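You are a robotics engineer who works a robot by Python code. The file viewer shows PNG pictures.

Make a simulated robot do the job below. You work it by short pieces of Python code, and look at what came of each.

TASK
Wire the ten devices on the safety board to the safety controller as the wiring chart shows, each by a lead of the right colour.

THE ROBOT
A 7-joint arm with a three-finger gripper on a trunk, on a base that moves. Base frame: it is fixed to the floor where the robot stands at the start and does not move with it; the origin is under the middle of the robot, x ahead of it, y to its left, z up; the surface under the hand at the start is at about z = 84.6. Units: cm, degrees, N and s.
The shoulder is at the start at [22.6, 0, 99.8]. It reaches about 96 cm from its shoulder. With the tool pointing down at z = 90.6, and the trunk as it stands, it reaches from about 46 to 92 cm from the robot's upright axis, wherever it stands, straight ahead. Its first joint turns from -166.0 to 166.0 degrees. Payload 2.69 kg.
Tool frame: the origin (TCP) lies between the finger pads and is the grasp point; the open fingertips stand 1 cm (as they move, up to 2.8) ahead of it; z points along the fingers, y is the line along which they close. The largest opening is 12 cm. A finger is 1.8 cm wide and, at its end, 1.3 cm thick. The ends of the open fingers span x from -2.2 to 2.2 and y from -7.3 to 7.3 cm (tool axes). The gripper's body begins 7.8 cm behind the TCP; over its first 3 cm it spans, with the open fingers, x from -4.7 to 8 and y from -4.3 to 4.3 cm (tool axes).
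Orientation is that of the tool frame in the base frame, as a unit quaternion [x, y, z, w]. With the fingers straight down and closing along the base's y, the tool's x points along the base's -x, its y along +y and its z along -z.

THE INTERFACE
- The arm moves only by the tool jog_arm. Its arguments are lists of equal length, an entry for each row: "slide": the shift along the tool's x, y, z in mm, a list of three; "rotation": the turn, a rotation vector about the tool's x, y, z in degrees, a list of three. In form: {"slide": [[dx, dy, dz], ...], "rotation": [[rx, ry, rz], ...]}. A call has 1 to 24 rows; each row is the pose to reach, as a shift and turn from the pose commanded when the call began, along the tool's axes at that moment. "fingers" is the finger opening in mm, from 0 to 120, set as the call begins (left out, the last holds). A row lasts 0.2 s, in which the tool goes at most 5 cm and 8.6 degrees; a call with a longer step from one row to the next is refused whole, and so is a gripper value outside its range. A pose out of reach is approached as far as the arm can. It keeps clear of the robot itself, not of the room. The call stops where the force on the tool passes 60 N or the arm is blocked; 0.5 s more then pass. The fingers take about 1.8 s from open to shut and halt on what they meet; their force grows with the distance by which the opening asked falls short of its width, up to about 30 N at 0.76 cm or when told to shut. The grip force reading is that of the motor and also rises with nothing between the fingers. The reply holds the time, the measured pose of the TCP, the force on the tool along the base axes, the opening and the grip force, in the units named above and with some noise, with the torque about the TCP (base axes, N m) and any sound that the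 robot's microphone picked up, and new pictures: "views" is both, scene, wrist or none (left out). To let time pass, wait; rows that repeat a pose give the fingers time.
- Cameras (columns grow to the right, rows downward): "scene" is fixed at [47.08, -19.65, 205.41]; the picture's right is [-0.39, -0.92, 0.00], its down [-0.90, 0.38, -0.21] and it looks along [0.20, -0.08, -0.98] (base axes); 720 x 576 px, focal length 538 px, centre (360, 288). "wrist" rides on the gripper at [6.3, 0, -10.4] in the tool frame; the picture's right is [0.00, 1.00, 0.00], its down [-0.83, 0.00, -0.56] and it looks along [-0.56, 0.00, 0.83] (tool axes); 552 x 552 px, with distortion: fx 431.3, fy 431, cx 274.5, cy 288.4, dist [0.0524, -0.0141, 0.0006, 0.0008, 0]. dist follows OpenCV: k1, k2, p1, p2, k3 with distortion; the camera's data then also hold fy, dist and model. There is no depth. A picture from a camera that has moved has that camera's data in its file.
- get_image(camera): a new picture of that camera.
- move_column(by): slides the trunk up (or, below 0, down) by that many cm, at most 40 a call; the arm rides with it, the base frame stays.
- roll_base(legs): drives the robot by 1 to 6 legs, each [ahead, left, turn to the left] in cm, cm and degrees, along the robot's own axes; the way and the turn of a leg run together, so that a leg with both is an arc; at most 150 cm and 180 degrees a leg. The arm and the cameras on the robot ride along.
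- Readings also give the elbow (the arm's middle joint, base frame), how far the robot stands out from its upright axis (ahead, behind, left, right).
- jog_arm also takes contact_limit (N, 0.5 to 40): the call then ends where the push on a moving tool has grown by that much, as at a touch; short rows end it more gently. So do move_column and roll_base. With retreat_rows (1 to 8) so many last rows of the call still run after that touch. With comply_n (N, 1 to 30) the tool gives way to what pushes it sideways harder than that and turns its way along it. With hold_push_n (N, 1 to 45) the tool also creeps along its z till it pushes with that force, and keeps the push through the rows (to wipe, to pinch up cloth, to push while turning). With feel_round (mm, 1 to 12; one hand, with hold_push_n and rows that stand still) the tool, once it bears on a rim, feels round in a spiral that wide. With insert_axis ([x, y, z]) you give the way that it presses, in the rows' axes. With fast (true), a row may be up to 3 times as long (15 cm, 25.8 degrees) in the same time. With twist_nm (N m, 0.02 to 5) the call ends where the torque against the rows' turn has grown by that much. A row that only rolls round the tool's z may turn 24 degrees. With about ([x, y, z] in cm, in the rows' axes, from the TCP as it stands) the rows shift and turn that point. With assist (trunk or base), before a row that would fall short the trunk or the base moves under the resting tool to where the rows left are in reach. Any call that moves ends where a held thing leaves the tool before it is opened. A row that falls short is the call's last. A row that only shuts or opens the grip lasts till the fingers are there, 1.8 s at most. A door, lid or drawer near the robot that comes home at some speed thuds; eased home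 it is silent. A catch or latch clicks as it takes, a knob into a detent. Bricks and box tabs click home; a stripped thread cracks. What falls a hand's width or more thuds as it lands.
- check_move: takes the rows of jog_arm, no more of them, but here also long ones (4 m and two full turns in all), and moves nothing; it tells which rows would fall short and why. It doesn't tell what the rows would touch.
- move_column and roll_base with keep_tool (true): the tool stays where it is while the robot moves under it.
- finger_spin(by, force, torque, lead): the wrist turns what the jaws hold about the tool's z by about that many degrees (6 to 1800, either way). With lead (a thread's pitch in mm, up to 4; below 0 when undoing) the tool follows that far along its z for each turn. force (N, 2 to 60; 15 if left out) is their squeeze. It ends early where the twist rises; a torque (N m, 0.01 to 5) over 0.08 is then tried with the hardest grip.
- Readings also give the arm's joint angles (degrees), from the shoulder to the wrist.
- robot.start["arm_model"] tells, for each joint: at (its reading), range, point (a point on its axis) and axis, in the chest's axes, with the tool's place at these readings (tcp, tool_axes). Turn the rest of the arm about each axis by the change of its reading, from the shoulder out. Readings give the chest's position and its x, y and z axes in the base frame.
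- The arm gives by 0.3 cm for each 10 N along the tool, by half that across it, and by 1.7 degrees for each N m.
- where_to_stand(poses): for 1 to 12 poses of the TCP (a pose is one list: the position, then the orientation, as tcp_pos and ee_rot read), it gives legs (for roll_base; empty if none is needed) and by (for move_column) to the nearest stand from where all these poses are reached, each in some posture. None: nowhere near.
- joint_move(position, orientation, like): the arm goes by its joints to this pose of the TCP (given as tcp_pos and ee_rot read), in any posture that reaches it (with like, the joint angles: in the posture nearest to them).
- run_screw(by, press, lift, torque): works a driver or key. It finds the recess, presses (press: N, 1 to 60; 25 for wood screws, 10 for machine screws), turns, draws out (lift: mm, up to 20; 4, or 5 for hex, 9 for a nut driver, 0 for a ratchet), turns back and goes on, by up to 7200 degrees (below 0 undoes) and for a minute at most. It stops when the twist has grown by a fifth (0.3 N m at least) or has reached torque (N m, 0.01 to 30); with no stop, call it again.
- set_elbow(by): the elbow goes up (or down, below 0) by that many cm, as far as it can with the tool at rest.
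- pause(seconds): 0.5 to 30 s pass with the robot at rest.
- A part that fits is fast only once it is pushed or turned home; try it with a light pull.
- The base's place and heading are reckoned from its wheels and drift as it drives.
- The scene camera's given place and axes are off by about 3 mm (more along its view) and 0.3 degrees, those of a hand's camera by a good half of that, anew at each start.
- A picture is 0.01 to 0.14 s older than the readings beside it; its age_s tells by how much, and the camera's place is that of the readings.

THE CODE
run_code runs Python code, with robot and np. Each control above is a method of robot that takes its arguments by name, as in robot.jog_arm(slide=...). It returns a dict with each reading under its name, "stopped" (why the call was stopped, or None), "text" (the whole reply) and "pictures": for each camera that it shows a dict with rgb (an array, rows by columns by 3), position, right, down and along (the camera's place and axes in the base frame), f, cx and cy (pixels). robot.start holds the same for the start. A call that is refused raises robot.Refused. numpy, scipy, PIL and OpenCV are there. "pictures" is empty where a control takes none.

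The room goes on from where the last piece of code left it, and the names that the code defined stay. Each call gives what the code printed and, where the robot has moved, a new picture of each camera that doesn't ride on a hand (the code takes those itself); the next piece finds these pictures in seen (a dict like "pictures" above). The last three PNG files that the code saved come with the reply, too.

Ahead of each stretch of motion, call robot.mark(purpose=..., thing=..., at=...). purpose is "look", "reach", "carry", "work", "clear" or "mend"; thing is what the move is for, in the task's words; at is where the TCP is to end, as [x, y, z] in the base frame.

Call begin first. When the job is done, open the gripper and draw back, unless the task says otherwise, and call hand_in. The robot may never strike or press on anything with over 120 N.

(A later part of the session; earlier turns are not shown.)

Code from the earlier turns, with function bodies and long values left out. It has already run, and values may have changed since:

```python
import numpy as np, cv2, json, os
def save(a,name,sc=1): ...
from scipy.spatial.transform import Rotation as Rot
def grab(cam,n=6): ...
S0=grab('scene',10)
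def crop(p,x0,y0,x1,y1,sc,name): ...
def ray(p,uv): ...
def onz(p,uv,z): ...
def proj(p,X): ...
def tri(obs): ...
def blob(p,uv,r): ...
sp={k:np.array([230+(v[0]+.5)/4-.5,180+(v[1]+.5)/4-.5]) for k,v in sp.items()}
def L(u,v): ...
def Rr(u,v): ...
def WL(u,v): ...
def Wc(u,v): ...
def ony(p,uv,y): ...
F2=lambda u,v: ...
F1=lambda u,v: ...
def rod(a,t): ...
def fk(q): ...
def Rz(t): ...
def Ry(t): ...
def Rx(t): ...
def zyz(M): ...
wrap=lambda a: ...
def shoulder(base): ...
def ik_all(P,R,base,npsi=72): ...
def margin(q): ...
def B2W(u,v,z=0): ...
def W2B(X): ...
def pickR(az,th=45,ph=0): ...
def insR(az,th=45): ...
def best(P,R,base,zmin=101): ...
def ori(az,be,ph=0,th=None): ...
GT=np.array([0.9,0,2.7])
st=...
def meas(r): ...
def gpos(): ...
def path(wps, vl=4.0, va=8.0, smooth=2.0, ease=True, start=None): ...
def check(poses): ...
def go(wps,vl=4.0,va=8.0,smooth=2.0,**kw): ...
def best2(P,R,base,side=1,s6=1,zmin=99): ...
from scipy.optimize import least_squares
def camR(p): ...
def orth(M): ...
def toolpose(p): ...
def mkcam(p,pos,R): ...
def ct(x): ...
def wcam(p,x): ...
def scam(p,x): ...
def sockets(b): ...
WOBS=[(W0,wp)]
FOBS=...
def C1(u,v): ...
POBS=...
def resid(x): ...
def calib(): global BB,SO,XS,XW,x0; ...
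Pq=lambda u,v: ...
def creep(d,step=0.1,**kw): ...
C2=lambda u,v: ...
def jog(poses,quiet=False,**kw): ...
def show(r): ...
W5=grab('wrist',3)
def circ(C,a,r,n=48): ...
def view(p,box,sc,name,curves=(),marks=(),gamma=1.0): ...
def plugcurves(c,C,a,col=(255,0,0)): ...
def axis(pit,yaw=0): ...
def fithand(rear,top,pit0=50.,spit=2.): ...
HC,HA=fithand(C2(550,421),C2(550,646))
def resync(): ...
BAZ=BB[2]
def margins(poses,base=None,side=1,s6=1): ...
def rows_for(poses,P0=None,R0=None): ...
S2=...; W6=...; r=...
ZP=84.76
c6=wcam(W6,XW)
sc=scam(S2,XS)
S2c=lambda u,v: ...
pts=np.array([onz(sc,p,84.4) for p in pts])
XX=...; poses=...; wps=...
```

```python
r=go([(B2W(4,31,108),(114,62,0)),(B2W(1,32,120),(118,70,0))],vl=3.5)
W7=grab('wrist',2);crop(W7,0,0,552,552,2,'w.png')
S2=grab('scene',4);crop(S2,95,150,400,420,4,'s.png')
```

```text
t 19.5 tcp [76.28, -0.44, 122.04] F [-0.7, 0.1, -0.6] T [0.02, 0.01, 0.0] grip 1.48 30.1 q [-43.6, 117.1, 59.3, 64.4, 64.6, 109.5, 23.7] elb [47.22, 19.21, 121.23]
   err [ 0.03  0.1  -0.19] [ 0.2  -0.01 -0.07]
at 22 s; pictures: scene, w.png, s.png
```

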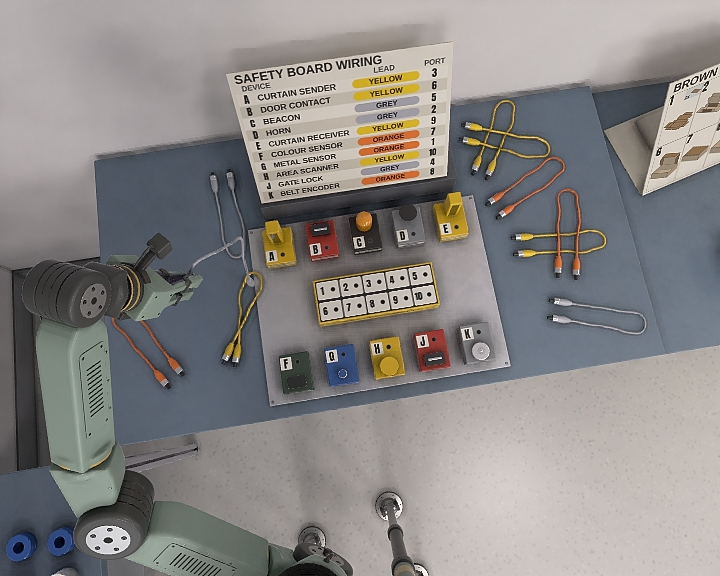

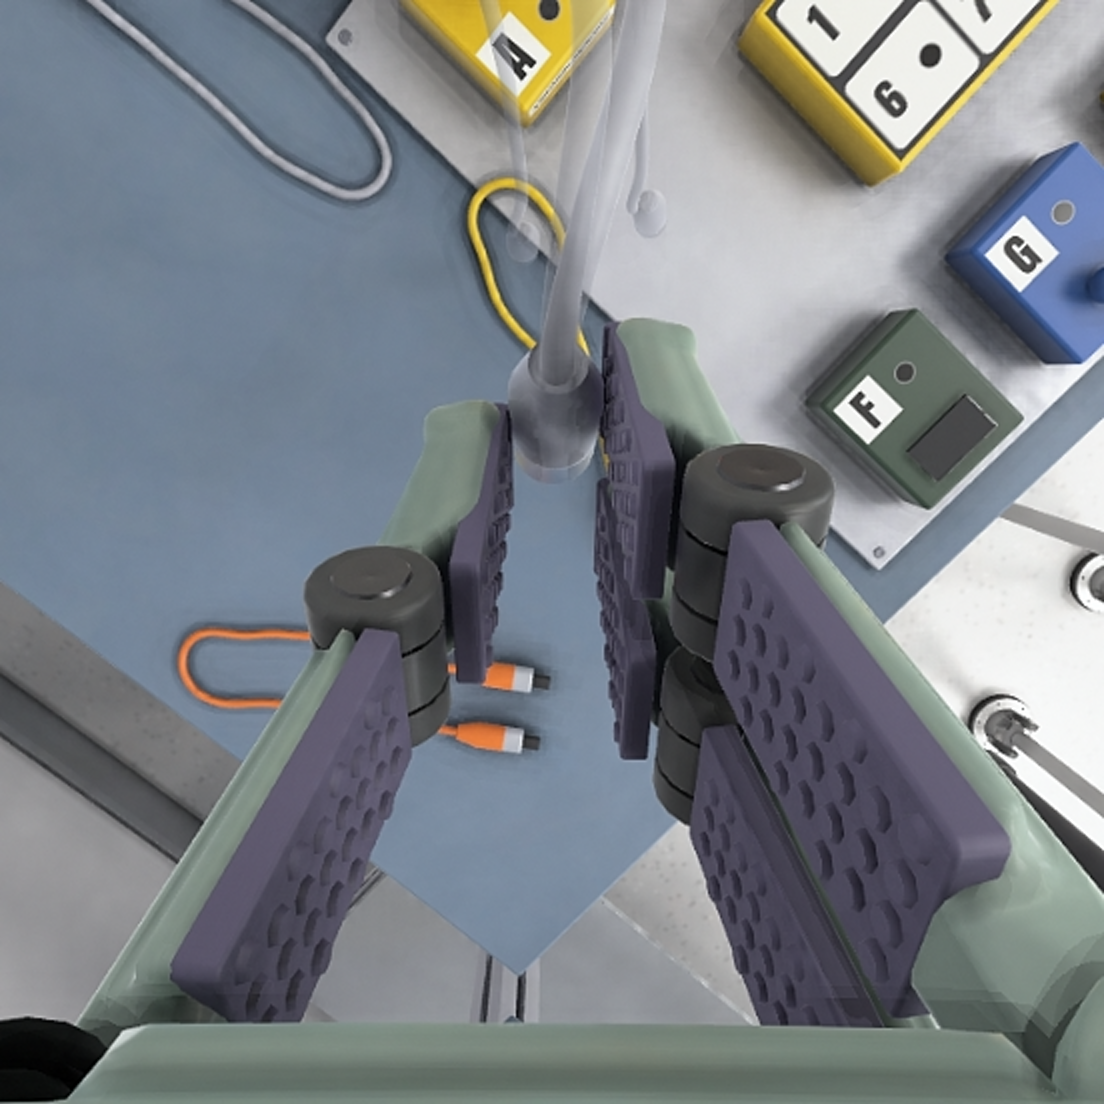

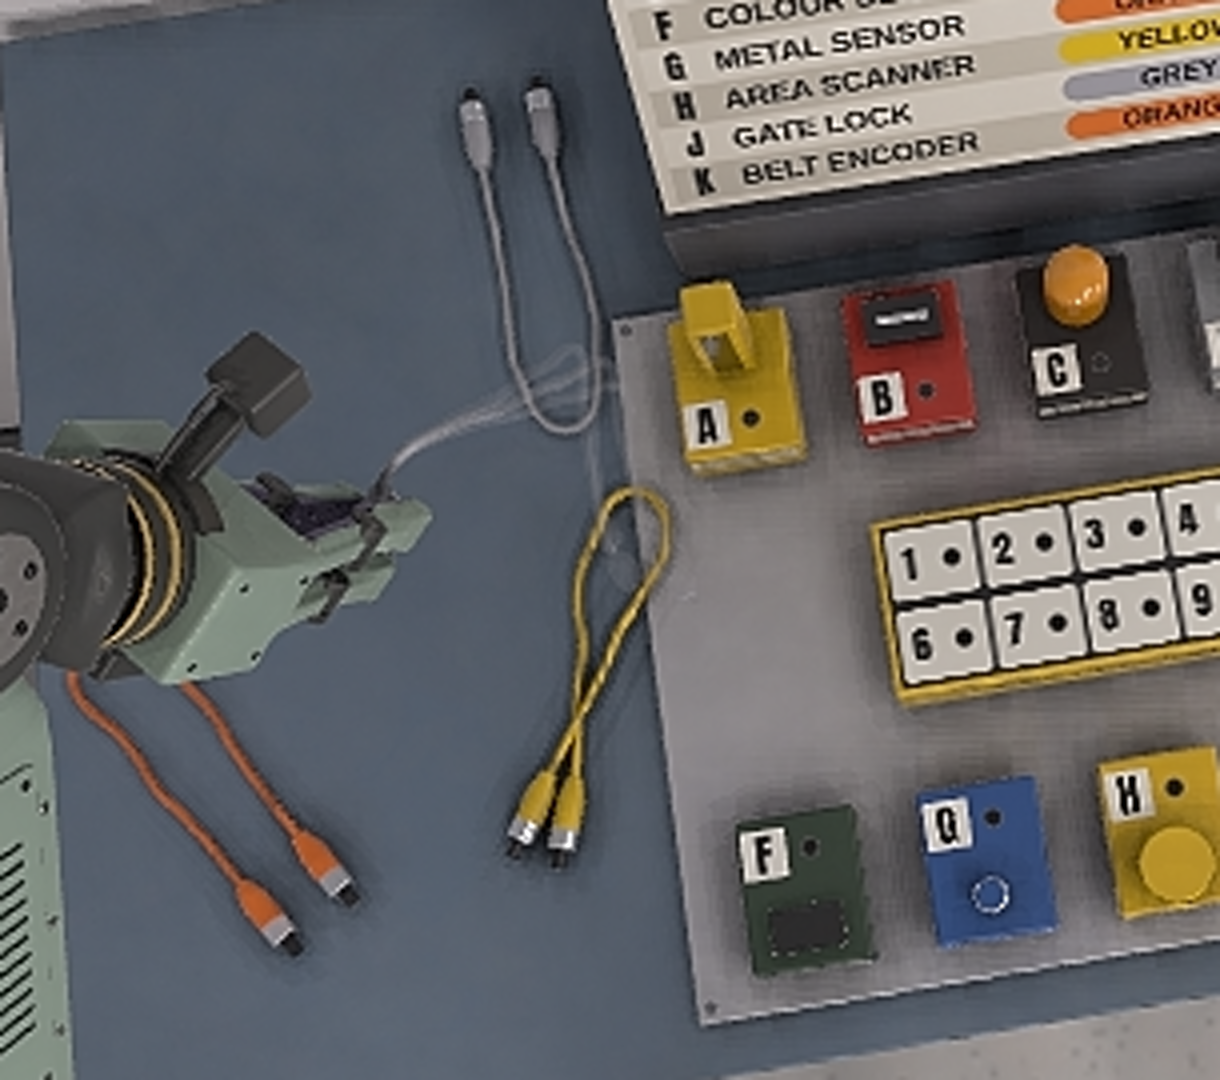

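```python
Wa=grab('wrist',1);Sa=grab('scene',1);Wb=grab('wrist',1)
fw=view(Wa,(200,0,400,200),4,'w.png');fs=view(Sa,(170,210,290,320),8,'s.png');view(Wb,(200,0,400,200),4,'w2.png')
print(W2B(gpos()))
```

```text
[  1.  32. 120.]
at 26 s; pictures: w.png, s.png, w2.png
```

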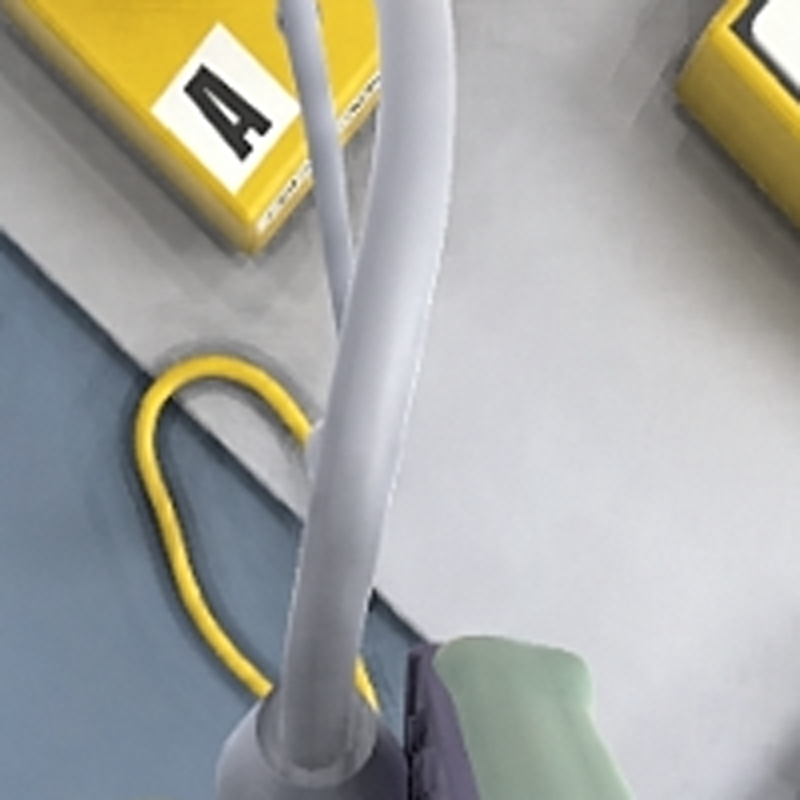

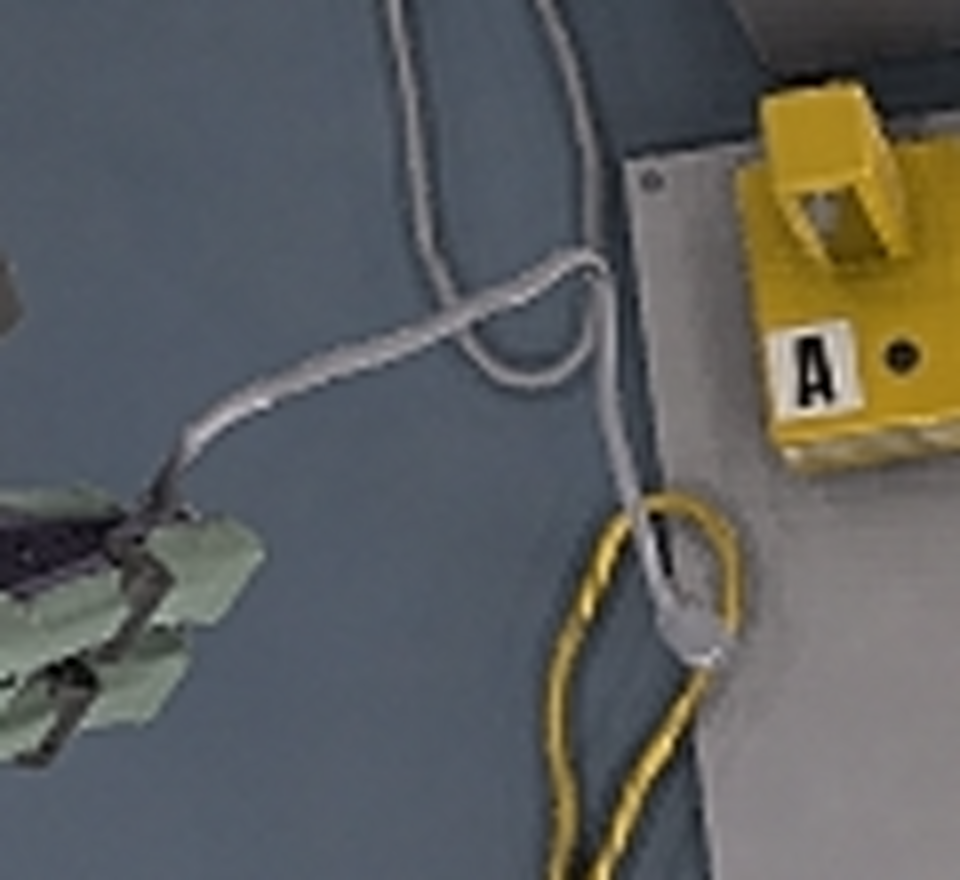

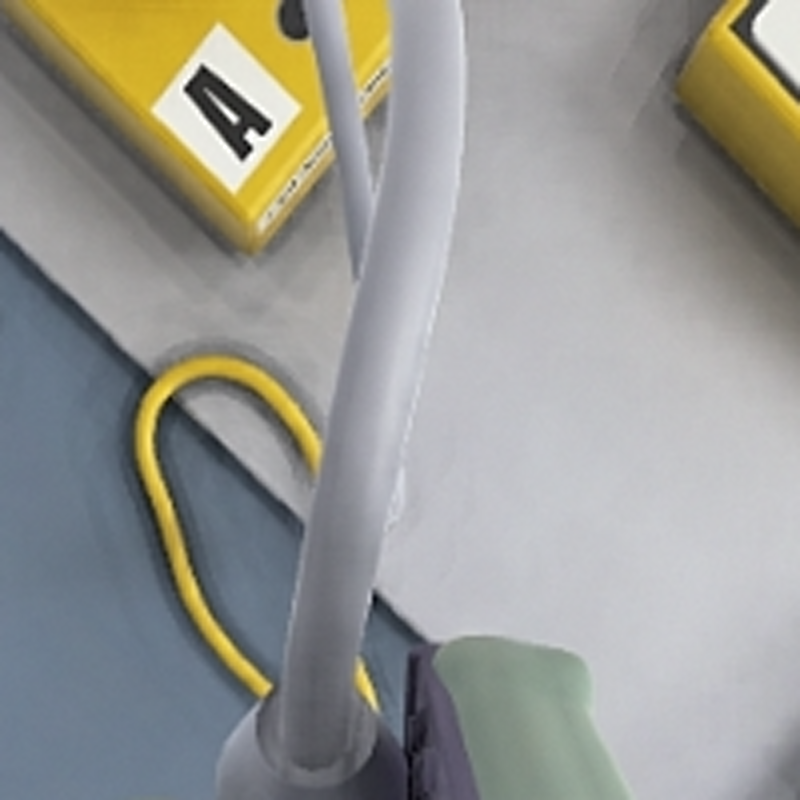

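```python
X,e=tri([(scam(Sa,XS),fs(700,635)),(wcam(Wa,XW),fw(345,465))]);print(W2B(X),e)
for z in (105,110,115,120): print(z,W2B(onz(scam(Sa,XS),fs(595,262),z)),W2B(onz(scam(Sa,XS),fs(400,340),z+5)))
for z in (90,95,100): print(z,W2B(onz(scam(Sa,XS),fs(700,635),z)),W2B(onz(wcam(Wa,XW),fw(345,465),z)))
print({k:W2B(v) for k,v in SO.items() if k in '2D'})
```

```text
[ 5.01 26.63 88.51] [0.03334870424011876, 0.033348704240135654]
105 [ 10.63  25.37 105.  ] [  7.78  29.16 110.  ]
110 [  8.91  24.5  110.  ] [  6.12  28.04 115.  ]
115 [  7.19  23.62 115.  ] [  4.46  26.92 120.  ]
120 [  5.48  22.75 120.  ] [  2.8   25.81 125.  ]
90 [ 4.67 26.38 90.  ] [ 4.87 26.82 90.  ]
95 [ 3.44 25.58 95.  ] [ 4.5 27.4 95. ]
100 [  2.2   24.77 100.  ] [  4.13  27.97 100.  ]
{'D': array([ 12.25, -10.03,  88.15]), '2': array([ 2.3 ,  4.82, 88.79])}
at 26 s; pictures: none, as the robot has not moved
```

```python
AF=180+BAZ
wps=[(B2W(-3,44,121.5),(138,80,0)),(B2W(-3,41,116),(150,88,0)),(B2W(-1,22,104),(AF-5,90,0)),(SO['2']+[0,0,7.6],(AF,90,0))]
poses,XX=path(wps,vl=3.0);print(len(poses),margins(poses));r=check(poses)
if 'every row' in r['text']:
    robot.mark(purpose='carry',thing='grey lead, first plug to port 2',at=list(np.round(SO['2']+[-2,0,4],1)))
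    r=jog(poses);st['o']=XX[-1,3:].copy()
    W8=grab('wrist',1);crop(W8,0,0,552,552,2,'w.png')
    S2=grab('scene',1);crop(S2,95,150,400,420,4,'s.png')
```

```text
22 [5, 7, 7, 10, 13, 18, 22, 24, 25, 25, 26, 26, 24, 22, 21, 21, 21, 22, 23, 23, 22, 22]
every row is in reach
t 31.5 tcp [69.61, -27.97, 97.84] F [-0.7, -0.2, -0.2] T [0.03, 0.03, 0.04] grip 1.48 30.2 q [-25.9, 108.2, 80.1, 119.3, 109.0, 83.7, -83.6] elb [54.85, 11.76, 115.15]
   err [ 0.05  0.27 -0.04] [-0.18  0.19 -0.21]
at 33 s; pictures: scene, w.png, s.png
```

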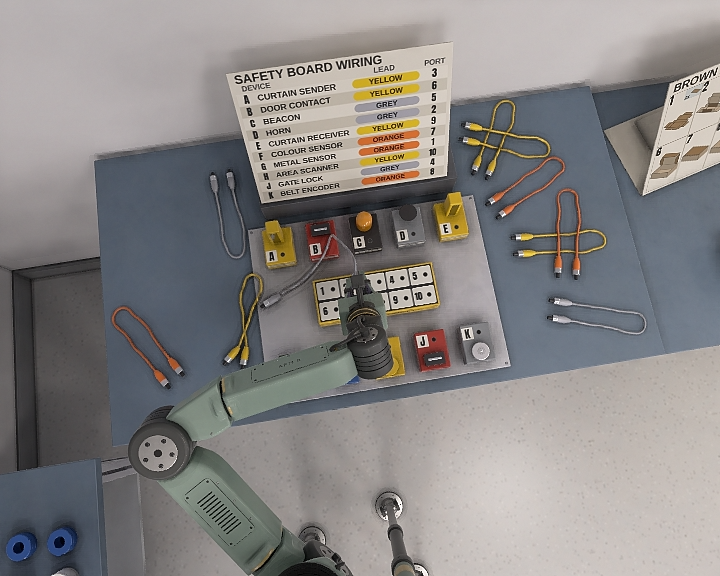

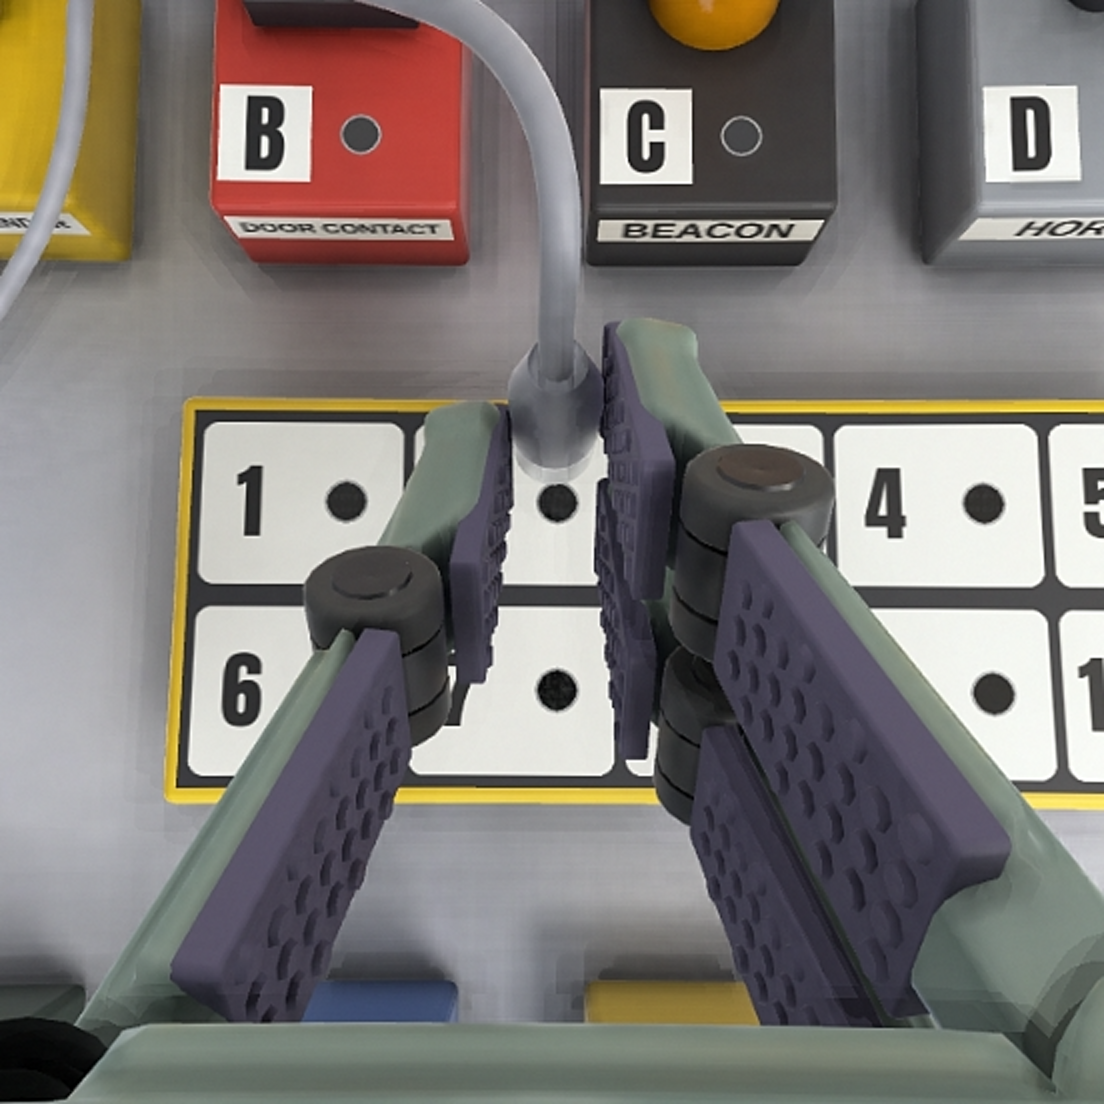

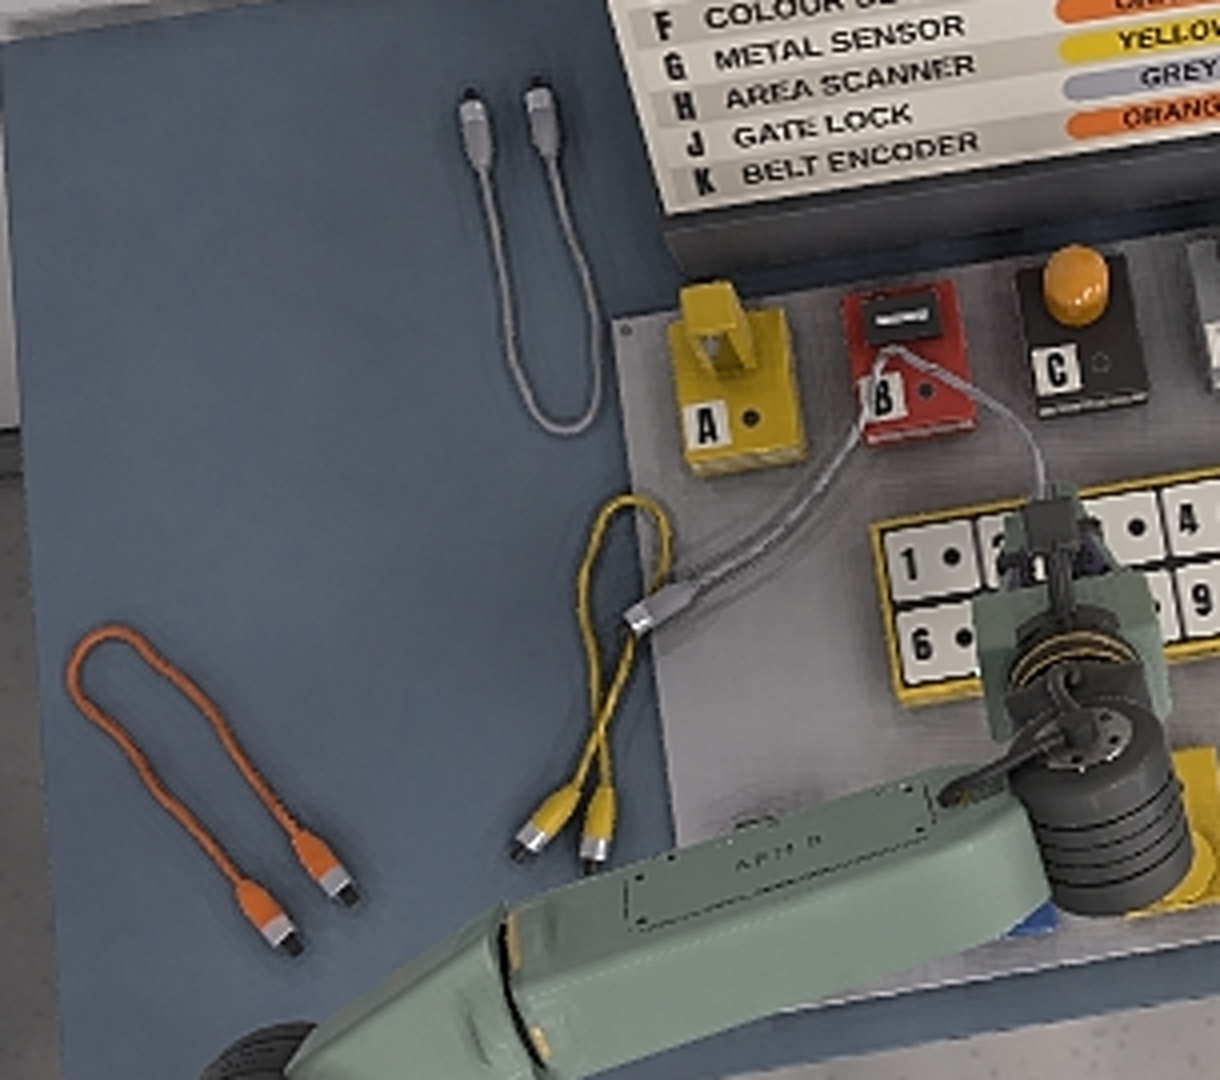

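```python
def holes(p,keys,rad=0.46):
    c=wcam(p,XW);out={}
    g=cv2.GaussianBlur(p['rgb'].astype(np.float32).max(2),(0,0),0.6)
    for k in keys:
        X=SO[k].copy();t=np.linspace(0,2*np.pi,40,endpoint=False);cs=np.c_[np.cos(t),np.sin(t),0*t]
        def samp(Xc,r):
            uv=proj(c,Xc+cs*r).astype(np.float32);return cv2.remap(g,uv[:,0][None],uv[:,1][None],cv2.INTER_LINEAR)[0]
        def score(d): return np.mean(np.clip(samp(X+[d[0],d[1],0],rad+0.04)-samp(X+[d[0],d[1],0],rad-0.07),-40,120))
        gr=np.arange(-0.6,0.61,0.05);sc_=np.array([[score((a,b)) for b in gr] for a in gr]);i,j=np.unravel_index(sc_.argmax(),sc_.shape)
        from scipy.optimize import minimize
        d=minimize(lambda d:-score(d),[gr[i],gr[j]],method='Nelder-Mead',options=dict(xatol=2e-3,fatol=1e-2,initial_simplex=np.array([gr[i],gr[j]])+np.array([[0,0],[.03,0],[0,.03]]))).x
        out[k]=proj(c,X+[d[0],d[1],0])[0];print(k,'off',d,'score %.0f'%score(d),out[k])
    return out
h8=holes(W8,['1','2','4','7','9','B','C']);h7=holes(W7,['A','6','F','G'])
WOBS+=[(W8,h8),(W7,h7)]
def resid(x):
    xw,xs,b,zt,zp=x[:6],x[6:12],x[12:23],x[23:25],x[25];pts=x[26:].reshape(-1,2)
    so=sockets(b);r=[xw[:3]/0.12,xw[3:]/0.25,xs[:3]/[.3,.3,.6],xs[3:]/0.3,[(zp-84.74)/0.06]]
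    sc=scam(S0,xs)
    for k in sp: r.append((proj(sc,so[k])[0]-sp[k])/0.25)
    for p,d in WOBS:
        c=wcam(p,xw);e=np.array([proj(c,so[k])[0]-d[k] for k in d]);m=e.mean(0)
        r.append((e-m).ravel()/0.4);r.append(m/1.0)
    c=ct(xw)
    for X,uv,j in FOBS: r.append((proj(c,[X[0],X[1],zt[j]])[0]-uv)/2.0)
    for X,ob in zip(pts,POBS):
        for t,p,uv in ob: r.append((proj(wcam(p,xw) if t=='w' else sc,[*X,zp])[0]-uv)/1.2)
    return np.concatenate(r)
f=calib();cT=ct(XW)
h8=holes(W8,['1','2','4','7','9','B','C'])
print(toolpose(W8)[0]-st['P'],np.degrees(Rot.from_matrix(toolpose(W8)[1]@st['R'].T).as_rotvec()))
view(W8,(220,140,340,280),8,'w.png',plugcurves(cT,HC,HA),gamma=0.8)
```

```text
1 off [-0.01  0.28] score 95 [172.78 250.28]
2 off [-0.02  0.26] score 105 [278.34 250.93]
4 off [-0.02  0.22] score 111 [491.39 251.38]
7 off [-0.02  0.26] score 118 [278.03 344.69]
9 off [-0.03  0.22] score 111 [496.36 346.45]
B off [0.01 0.29] score 86 [179.88  66.8 ]
C off [0.01 0.25] score 58 [370.24  67.62]
A off [0.11 0.21] score 52 [274.04   4.1 ]
6 off [0.14 0.13] score 91 [464.72  27.25]
F off [0.08 0.14] score 35 [451.96 185.9 ]
G off [0.11 0.1 ] score 36 [531.04 105.64]
rms 0.4191894916044738
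wrist [-0.12 -0.04  0.13  0.23  0.04 -0.21] [0.03 0.03 0.08 0.07 0.07 0.08]
scene [ 0.12  0.02  0.04  0.13 -0.2  -0.01] [0.25 0.25 0.19 0.12 0.12 0.09]
board [ 68.55 -32.78 -13.73  88.16  88.8   12.23  10.02   2.31   5.21  -0.01  -0.39] [0.05 0.04 0.09 0.09 0.09 0.02 0.02 0.01 0.01 0.02 0.01]
[  0.75   2.55  84.78  88.     1.85  88.93   4.63 106.16 -10.91 107.12  -7.12] [0.08 0.11 0.05]
1 off [0.01 0.06] score 97 [172.89 250.27]
2 off [-0.    0.07] score 107 [278.33 250.97]
4 off [-0.    0.06] score 114 [491.39 251.39]
7 off [0.01 0.07] score 118 [278.03 344.69]
9 off [-0.01  0.07] score 114 [496.33 346.46]
B off [0.   0.07] score 87 [179.87  66.82]
C off [0.   0.06] score 58 [370.24  67.57]
[0.2  0.34 0.12] [-0.14  0.23 -0.17]
at 33 s; pictures: w.png
```

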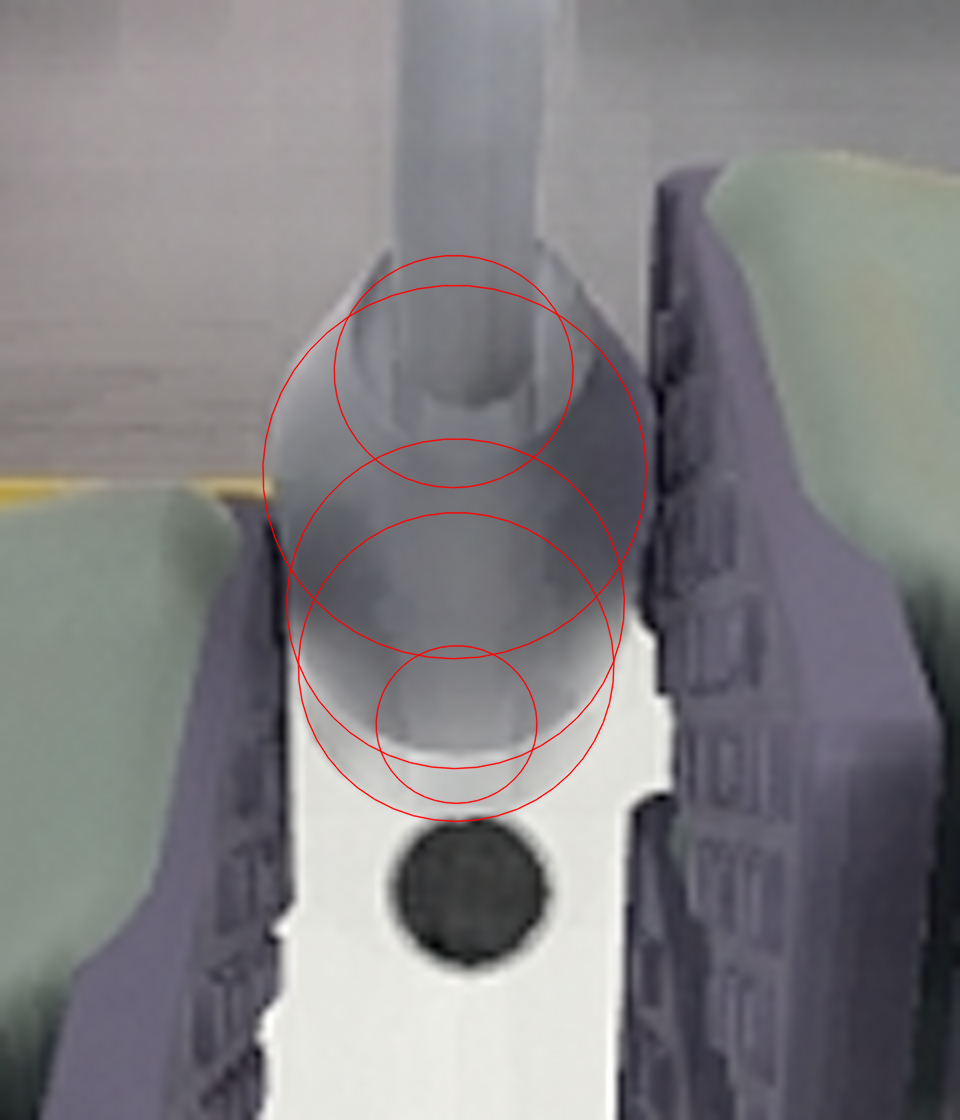

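```python
from scipy.optimize import minimize
def edgefield(p,sig=0.7):
    return cv2.GaussianBlur(np.sqrt(np.asarray(p['rgb'],np.float32)*255),(0,0),sig)
def esample(E,uv,n):
    a=(uv+n*0.9).astype(np.float32);b=(uv-n*0.9).astype(np.float32)
    d=cv2.remap(E,a[:,0][None],a[:,1][None],cv2.INTER_LINEAR)[0]-cv2.remap(E,b[:,0][None],b[:,1][None],cv2.INTER_LINEAR)[0]
    return np.sqrt(np.linalg.norm(d,axis=1))
def plugpts(c,C,a,arcs):
    v=c['position']-C;e1=v-(v@a)*a;e1/=np.linalg.norm(e1);e2=np.cross(a,e1);U=[];N=[]
    for s,r,t0,t1,n in arcs:
        t=np.radians(np.linspace(t0,t1,n));F=lambda t:C+a*s+r*(np.outer(np.cos(t),e1)+np.outer(np.sin(t),e2))
        uv=proj(c,F(t));d=proj(c,F(t+0.01))-uv;d/=np.linalg.norm(d,axis=1)[:,None];U.append(uv);N.append(np.c_[d[:,1],-d[:,0]])
    return np.vstack(U),np.vstack(N)
ARC_H=[(0,.735,-65,65,20),(-1.1,.735,-65,65,20),(-2.85,.745,85,120,6),(-2.85,.745,-120,-85,6),(-3.95,.43,60,130,8),(-3.95,.43,-130,-60,8),(-3.95,.43,-40,40,4)]
def autohand(p,pit0,al0=2.4,show_=True,name='hand.png',span=4):
    E=edgefield(p)
    def un(x):
        a=axis(x[0],x[1]);n=np.array([a[2],0,-a[0]]);return GT+a*x[2]-n*x[3]+[0,x[4],0],a
    def cost(x):
        C,a=un(x);uv,n=plugpts(cT,C,a,ARC_H);return -esample(E,uv,n).mean()+0.3*((x[2]-al0)/0.3)**2*0.2+0.02*(x[4]/0.1)**2
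    cand=sorted([(cost([pi,ya,al0,d,0]),pi,ya,d) for pi in np.arange(pit0-span,pit0+span+.1,0.8) for ya in (-1.5,-.5,.5,1.5) for d in np.arange(-0.2,0.45,0.03)])[:5]
    res=[minimize(cost,[pi,ya,al0,d,0],method='Nelder-Mead',options=dict(xatol=3e-3,fatol=1e-3,initial_simplex=np.array([pi,ya,al0,d,0])+np.vstack([np.zeros(5),np.diag([.6,.6,.12,.025,.025])]))) for _,pi,ya,d in cand]
    s=min(res,key=lambda s:s.fun);C,a=un(s.x);print('in hand: pitch %.1f yaw %.1f along %.2f depth %.2f y %.2f'%tuple(s.x),'score %.2f'%-s.fun,C)
    if show_: view(p,(225,150,335,270),6,name,marks=[],curves=[(proj(cT,circ(C+a*s_,a,r)),(255,0,0)) for s_,r in ((0,.735),(-1.1,.735),(-2.85,.745),(-3.95,.43))],gamma=0.8)
    return C,a
autohand(W5,50,name='h5.png');HC,HA=autohand(W8,50)
def upright(R,a):
    v=R@a;ax=np.cross(v,[0,0,-1.]);s=np.linalg.norm(ax);return Rot.from_rotvec(ax/s*np.arcsin(s)).as_matrix()@R if s>1e-9 else R
def hole3d(p,k,uv): return onz(wcam(p,XW),uv,SO[k][2])
Pc,Rc=toolpose(W8);Ht=hole3d(W8,'2',h8['2']);print('hole',Ht,'ring front',Pc+Rc@HC,'axis',Rc@HA)
```

```text
in hand: pitch 48.8 yaw -0.1 along 2.44 depth 0.03 y 0.02 score 6.14 [-0.73  0.02  4.51]
in hand: pitch 47.7 yaw -1.6 along 2.42 depth 0.02 y 0.00 score 5.76 [-0.74 -0.06  4.48]
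hole [ 71.93 -28.58  88.8 ] ring front [ 72.01 -28.4   94.09] axis [-0.04  0.03 -1.  ]
at 33 s; pictures: h5.png, hand.png
```

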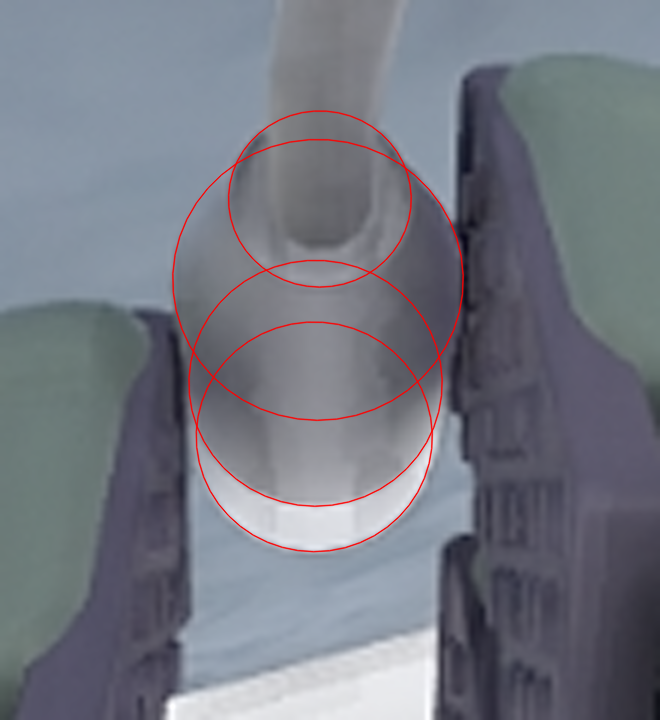

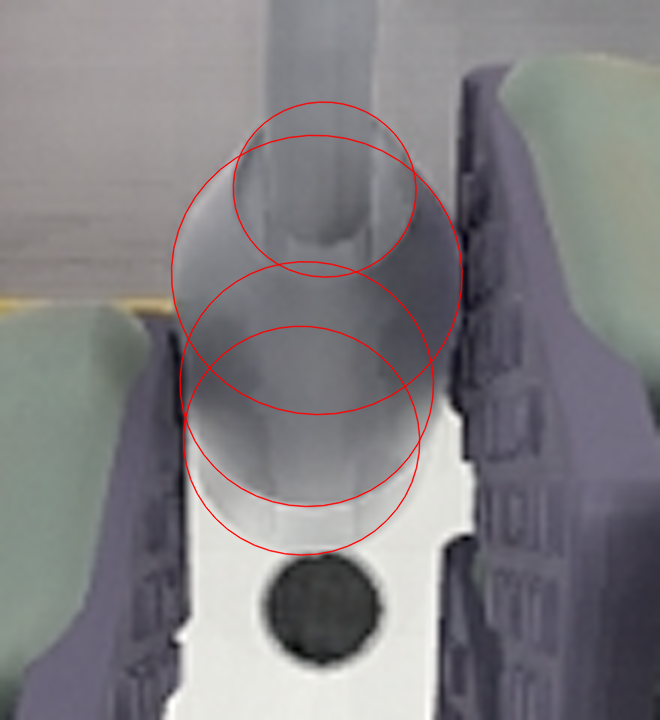

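```python
ARC_H=[(0,.735,-45,45,16),(-1.1,.735,-50,50,16),(-2.85,.745,92,125,6),(-2.85,.745,-115,-92,5),(-3.95,.43,70,130,8),(-3.95,.43,-130,-70,8),(-3.95,.43,-40,40,4)]
HC,HA=autohand(W8,49,span=2.4)
def sync(p): st['P'],st['R']=toolpose(p)
def line(P1,R1,vl=2.0,va=6.0):
    P0,R0=st['P'],st['R'];rv=Rot.from_matrix(R0.T@R1).as_rotvec()
    T=max(np.linalg.norm(P1-P0)/vl,np.degrees(np.linalg.norm(rv))/va,0.01);n=1
    while True:
        v=np.minimum(1,np.minimum((np.arange(n)+1)/2.,(n-np.arange(n))/2.5))
        if v.sum()>=T: break
        n+=1
    return [(P0+(P1-P0)*s,R0@Rot.from_rotvec(rv*s).as_matrix()) for s in np.cumsum(v)/v.sum()]
a=axis(48.3,-0.4);HA=a;HC=GT+a*2.43-np.array([a[2],0,-a[0]])*0.03+[0,0.02,0]
sync(W8);Ri=upright(st['R'],HA)
robot.mark(purpose='work',thing='push the grey plug into port 2',at=list(np.round(Ht-Ri@HC,1)))
r=jog(line(Ht+[0,0,1.65]-Ri@HC,Ri))
W9=grab('wrist',1);h9=holes(W9,['1','4','7','9']);P9,R9=toolpose(W9)
off=np.mean([hole3d(W9,k,h9[k])-SO[k] for k in h9],0);print('ring front - hole',P9+R9@HC-(SO['2']+off),R9@HA)
```

```text
in hand: pitch 48.0 yaw -0.7 along 2.41 depth 0.03 y 0.02 score 5.88 [-0.73 -0.01  4.47]
t 34.6 tcp [69.4, -28.22, 94.03] F [0.5, 0.1, 0.0] T [0.0, 0.04, 0.0] grip 1.48 29.5 q [-25.7, 105.8, 85.0, 122.7, 116.0, 82.0, -88.2] elb [55.32, 11.85, 113.39]
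   err [-0.17 -0.25 -0.26] [-0.09 -0.14 -0.1 ]
1 off [-0.1   0.04] score 87 [145.72 232.59]
4 off [-0.08  0.11] score 113 [532.74 234.27]
7 off [-0.06  0.06] score 118 [273.66 347.3 ]
9 off [-0.05  0.12] score 82 [541.96 349.72]
ring front - hole [-0.02 -0.1   1.44] [ 0. -0. -1.]
at 35 s; pictures: scene, hand.png
```

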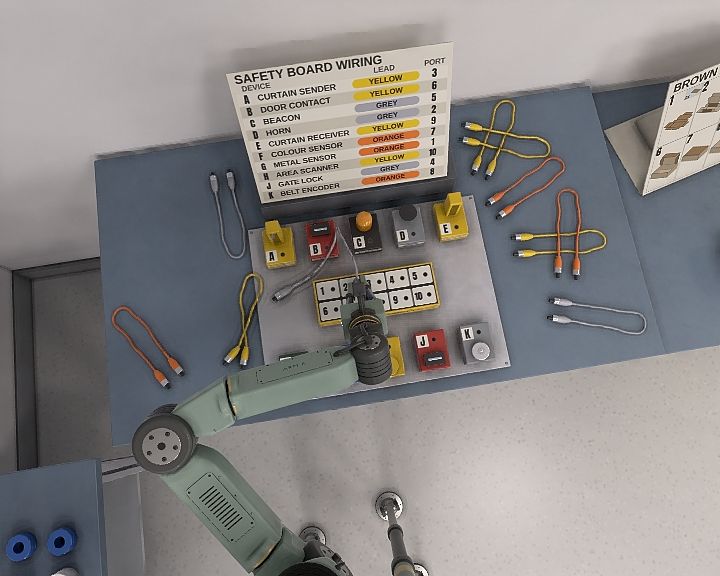

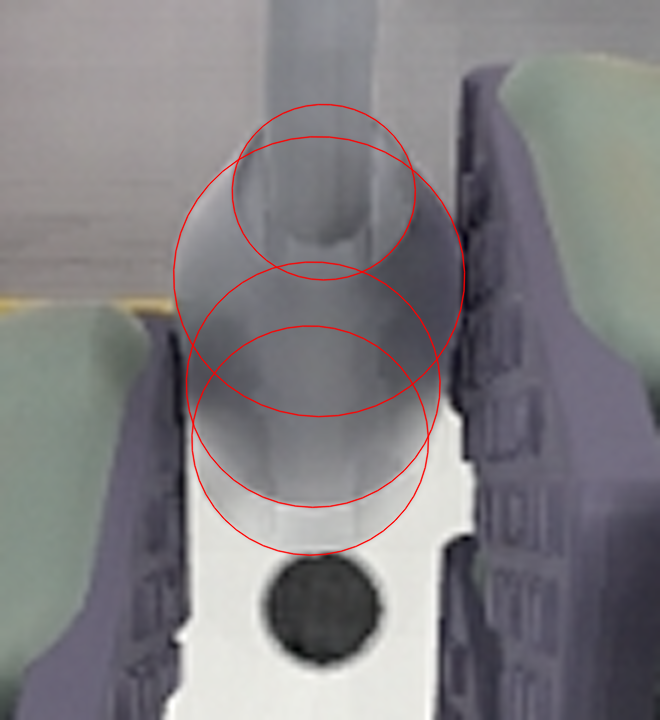

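```python
def locate(p,h,srot=0.2):
    P0,R0=toolpose(p)
    def cam(x):
        R=Rot.from_rotvec(np.radians(x[3:])).as_matrix()@R0;P=P0+x[:3];return P,R,mkcam(p,P+R@cT['position'],R@camR(cT))
    def f(x):
        c=cam(x)[2];return np.r_[np.concatenate([(proj(c,SO[k])[0]-h[k])/0.35 for k in h]),x[:2]/1.0,x[2]/0.15,x[3:]/srot]
    s=least_squares(f,np.zeros(6));print('locate shift',s.x,'res %.2f'%np.sqrt(np.mean(s.fun[:-6]**2)));return cam(s.x)[:2]
Pl,Rl=locate(W8,h8);print(Pl+Rl@HC-SO['2'])
Pl,Rl=locate(W9,h9);d=Pl+Rl@HC-SO['2'];print(d,Rl@HA)
r=jog([(st['P']+[-d[0],-d[1],0],st['R'])]+[(st['P']+[-d[0],-d[1],-0.1*(i+1)],st['R']) for i in range(int(d[2]/0.1)+2)],contact_limit=6)
def probe(keys,k):
    p=grab('wrist',1);h=holes(p,keys);Pl,Rl=locate(p,h);print('ring front - hole',Pl+Rl@HC-SO[k]);return p
W10=probe(['1','4','7'],'2');autohand(W10,48.3,span=2.4)
```

```text
locate shift [-0.   -0.07 -0.01  0.01 -0.01  0.02] res 0.19
[0.07 0.11 5.28]
locate shift [ 0.08 -0.06  0.09  0.    0.08 -0.01] res 0.35
[-0.02 -0.08  1.53] [ 0. -0. -1.]
t 38.4 tcp [69.43, -28.0, 92.97] F [0.8, -0.9, -2.0] T [0.0, 0.03, 0.0] grip 1.48 29.6 q [-25.8, 105.0, 86.3, 123.5, 117.8, 81.5, -89.1] elb [55.35, 12.08, 112.88]
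   extra {'stopped in row 16': "the force on the tool changed by as much as was asked; the commanded pose now lies on the row's line, as far along as the tool got"} 
   err [-0.16 -0.11  0.38] [-0.12 -0.39 -0.1 ]
1 off [0.04 0.13] score 90 [139.46 225.42]
4 off [0.05 0.17] score 63 [550.44 226.45]
7 off [0.04 0.12] score 118 [276.16 347.5 ]
locate shift [-0.04 -0.11  0.03 -0.16  0.04 -0.06] res 0.35
ring front - hole [-0.   -0.01  0.48]
in hand: pitch 47.7 yaw -0.6 along 2.40 depth 0.01 y 0.02 score 6.39 [-0.72 -0.01  4.46]
at 38 s; pictures: scene, hand.png
```

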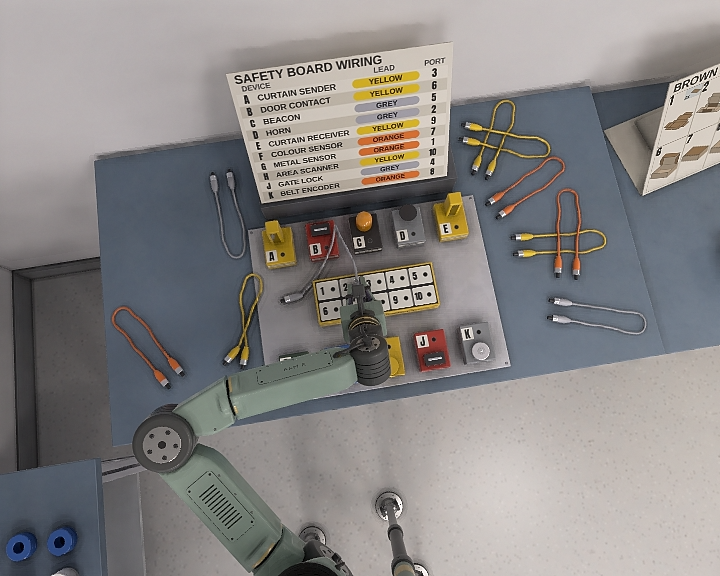

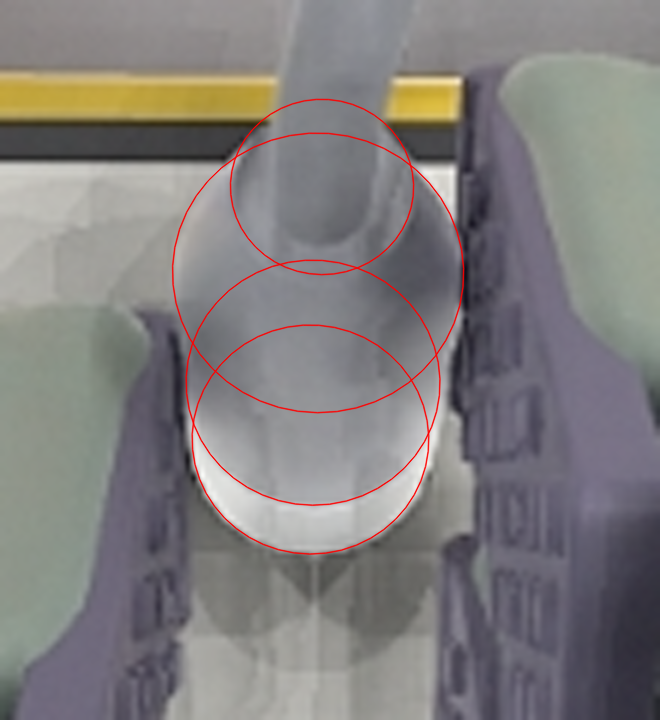

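```python
r=creep([0,0,-1.1],contact_limit=22);print(r['text'][-600:])
W11=probe(['1','7'],'2');autohand(W11,48.3,span=2.4)
S2=grab('scene',2);crop(S2,230,200,420,350,6,'s.png')
```

```text
t 40.8 tcp [69.32, -28.14, 92.75] F [-1.2, 1.6, 13.7] T [-0.06, -0.38, 0.07] grip 1.48 30.1 q [-25.6, 104.7, 87.0, 123.8, 119.2, 81.5, -89.7] elb [55.49, 11.84, 112.63]
   err [-0.27 -0.25  0.78] [-0.35 -1.09 -0.03]
time: 40.8
tcp_pos: [69.32, -28.14, 92.75]
ee_rot: [0.924, -0.111, 0.362, 0.048]
wrist_force: [-1.2, 1.6, 13.7]
ft_torque: [-0.06, -0.38, 0.07]
grip_width: 1.48
finger_force: 30.1
joint angles: [-25.6, 104.7, 87.0, 123.8, 119.2, 81.5, -89.7]
elbow: [55.49, 11.84, 112.63]
joints allow a turn about the tool's z of: [270.0, -110.0]
trunk travel left (down, up): [-60.9, 0.4]
robot x, y, heading: [0.01, -0.41, -0.2]
stands out: [72.6, 30.6, 30.6, 31.2]
chest position: [12.54, 0.05, 103.27]
chest axes: [[1.0, 0.0001, 0.0011], [-0.0001, 1.0, -0.0005], [-0.0011, 0.0005, 1.0]]
1 off [-0.01  0.18] score 86 [138.17 225.38]
7 off [0.01 0.19] score 115 [276.31 348.89]
locate shift [-0.01 -0.19  0.03  0.   -0.   -0.02] res 0.05
ring front - hole [ 0.05 -0.01  0.25]
in hand: pitch 47.1 yaw -0.7 along 2.34 depth 0.04 y 0.02 score 6.63 [-0.73 -0.01  4.38]
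at 41 s; pictures: scene, hand.png, s.png
```

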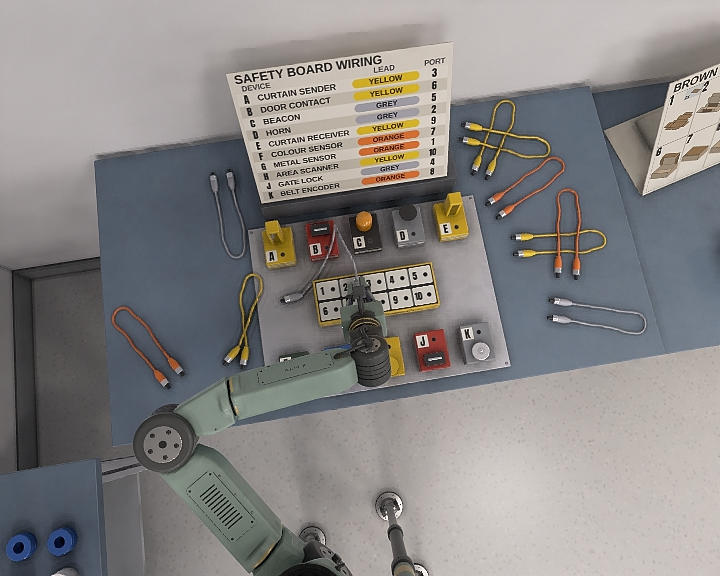

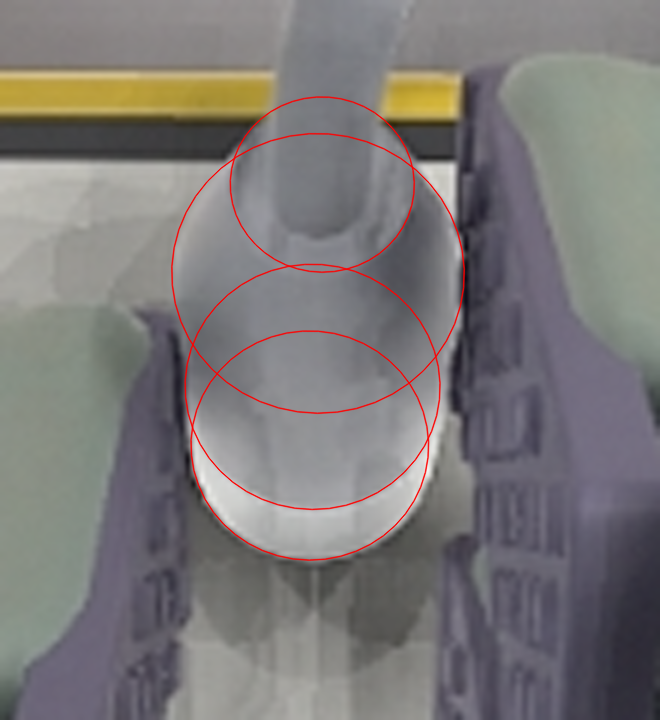

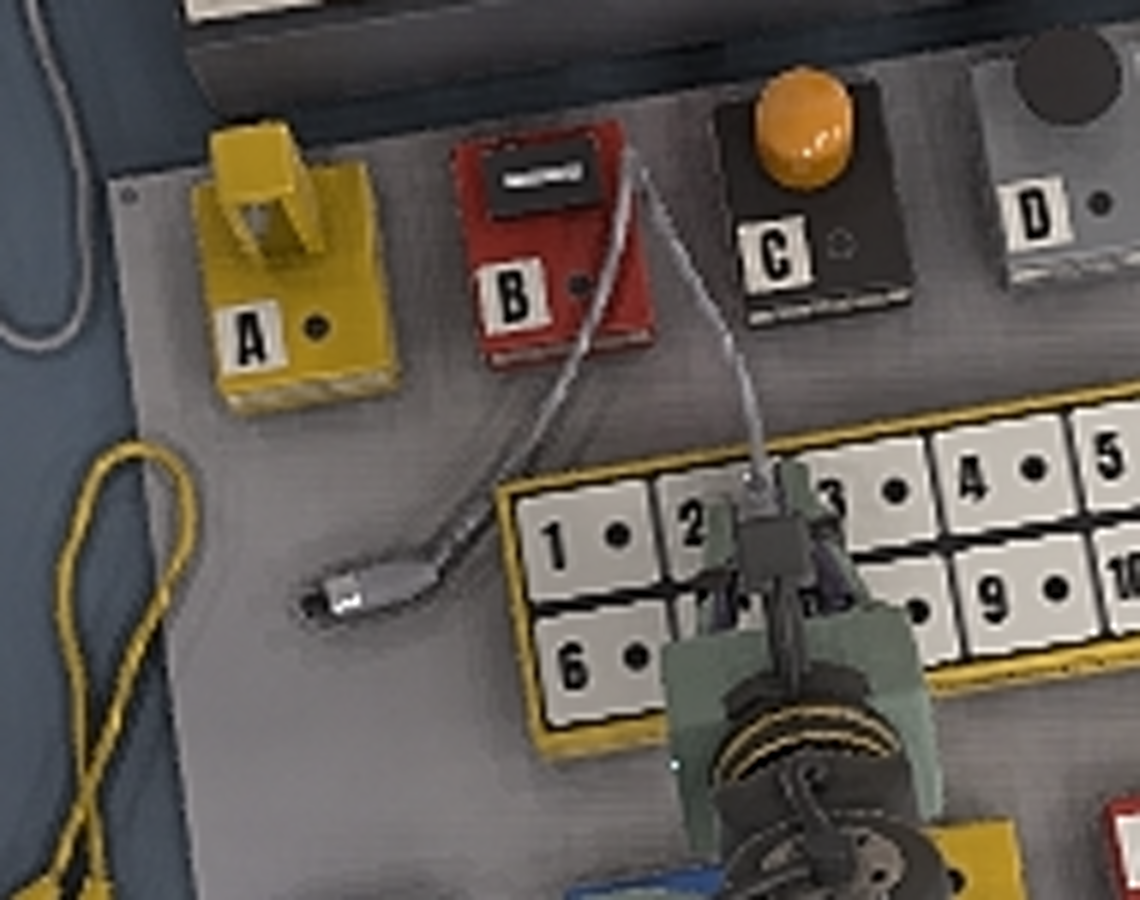

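```python
r=creep([0,0,-0.6],contact_limit=16)
W12=probe(['1','7'],'2');autohand(W12,47.5,span=2.4)
view(W12,(120,100,440,400),3,'w.png')
```

```text
t 42.2 tcp [69.37, -28.16, 92.17] F [-1.6, 2.3, 16.3] T [-0.01, -0.32, 0.05] grip 1.48 29.6 q [-25.4, 104.4, 87.6, 123.8, 119.9, 81.4, -90.1] elb [55.56, 11.82, 112.24]
   extra {'heard': 'snap'} 
   err [-0.22 -0.27  0.8 ] [-0.22 -1.22 -0.09]
1 off [-0.03  0.1 ] score 87 [134.49 222.19]
7 off [-0.03  0.1 ] score 111 [276.45 349.66]
locate shift [ 0.03 -0.1  -0.   -0.    0.    0.01] res 0.02
ring front - hole [ 0.09 -0.01 -0.22]
in hand: pitch 46.3 yaw -0.4 along 2.39 depth 0.02 y 0.02 score 6.47 [-0.77  0.    4.41]
at 42 s; pictures: scene, hand.png, w.png
```

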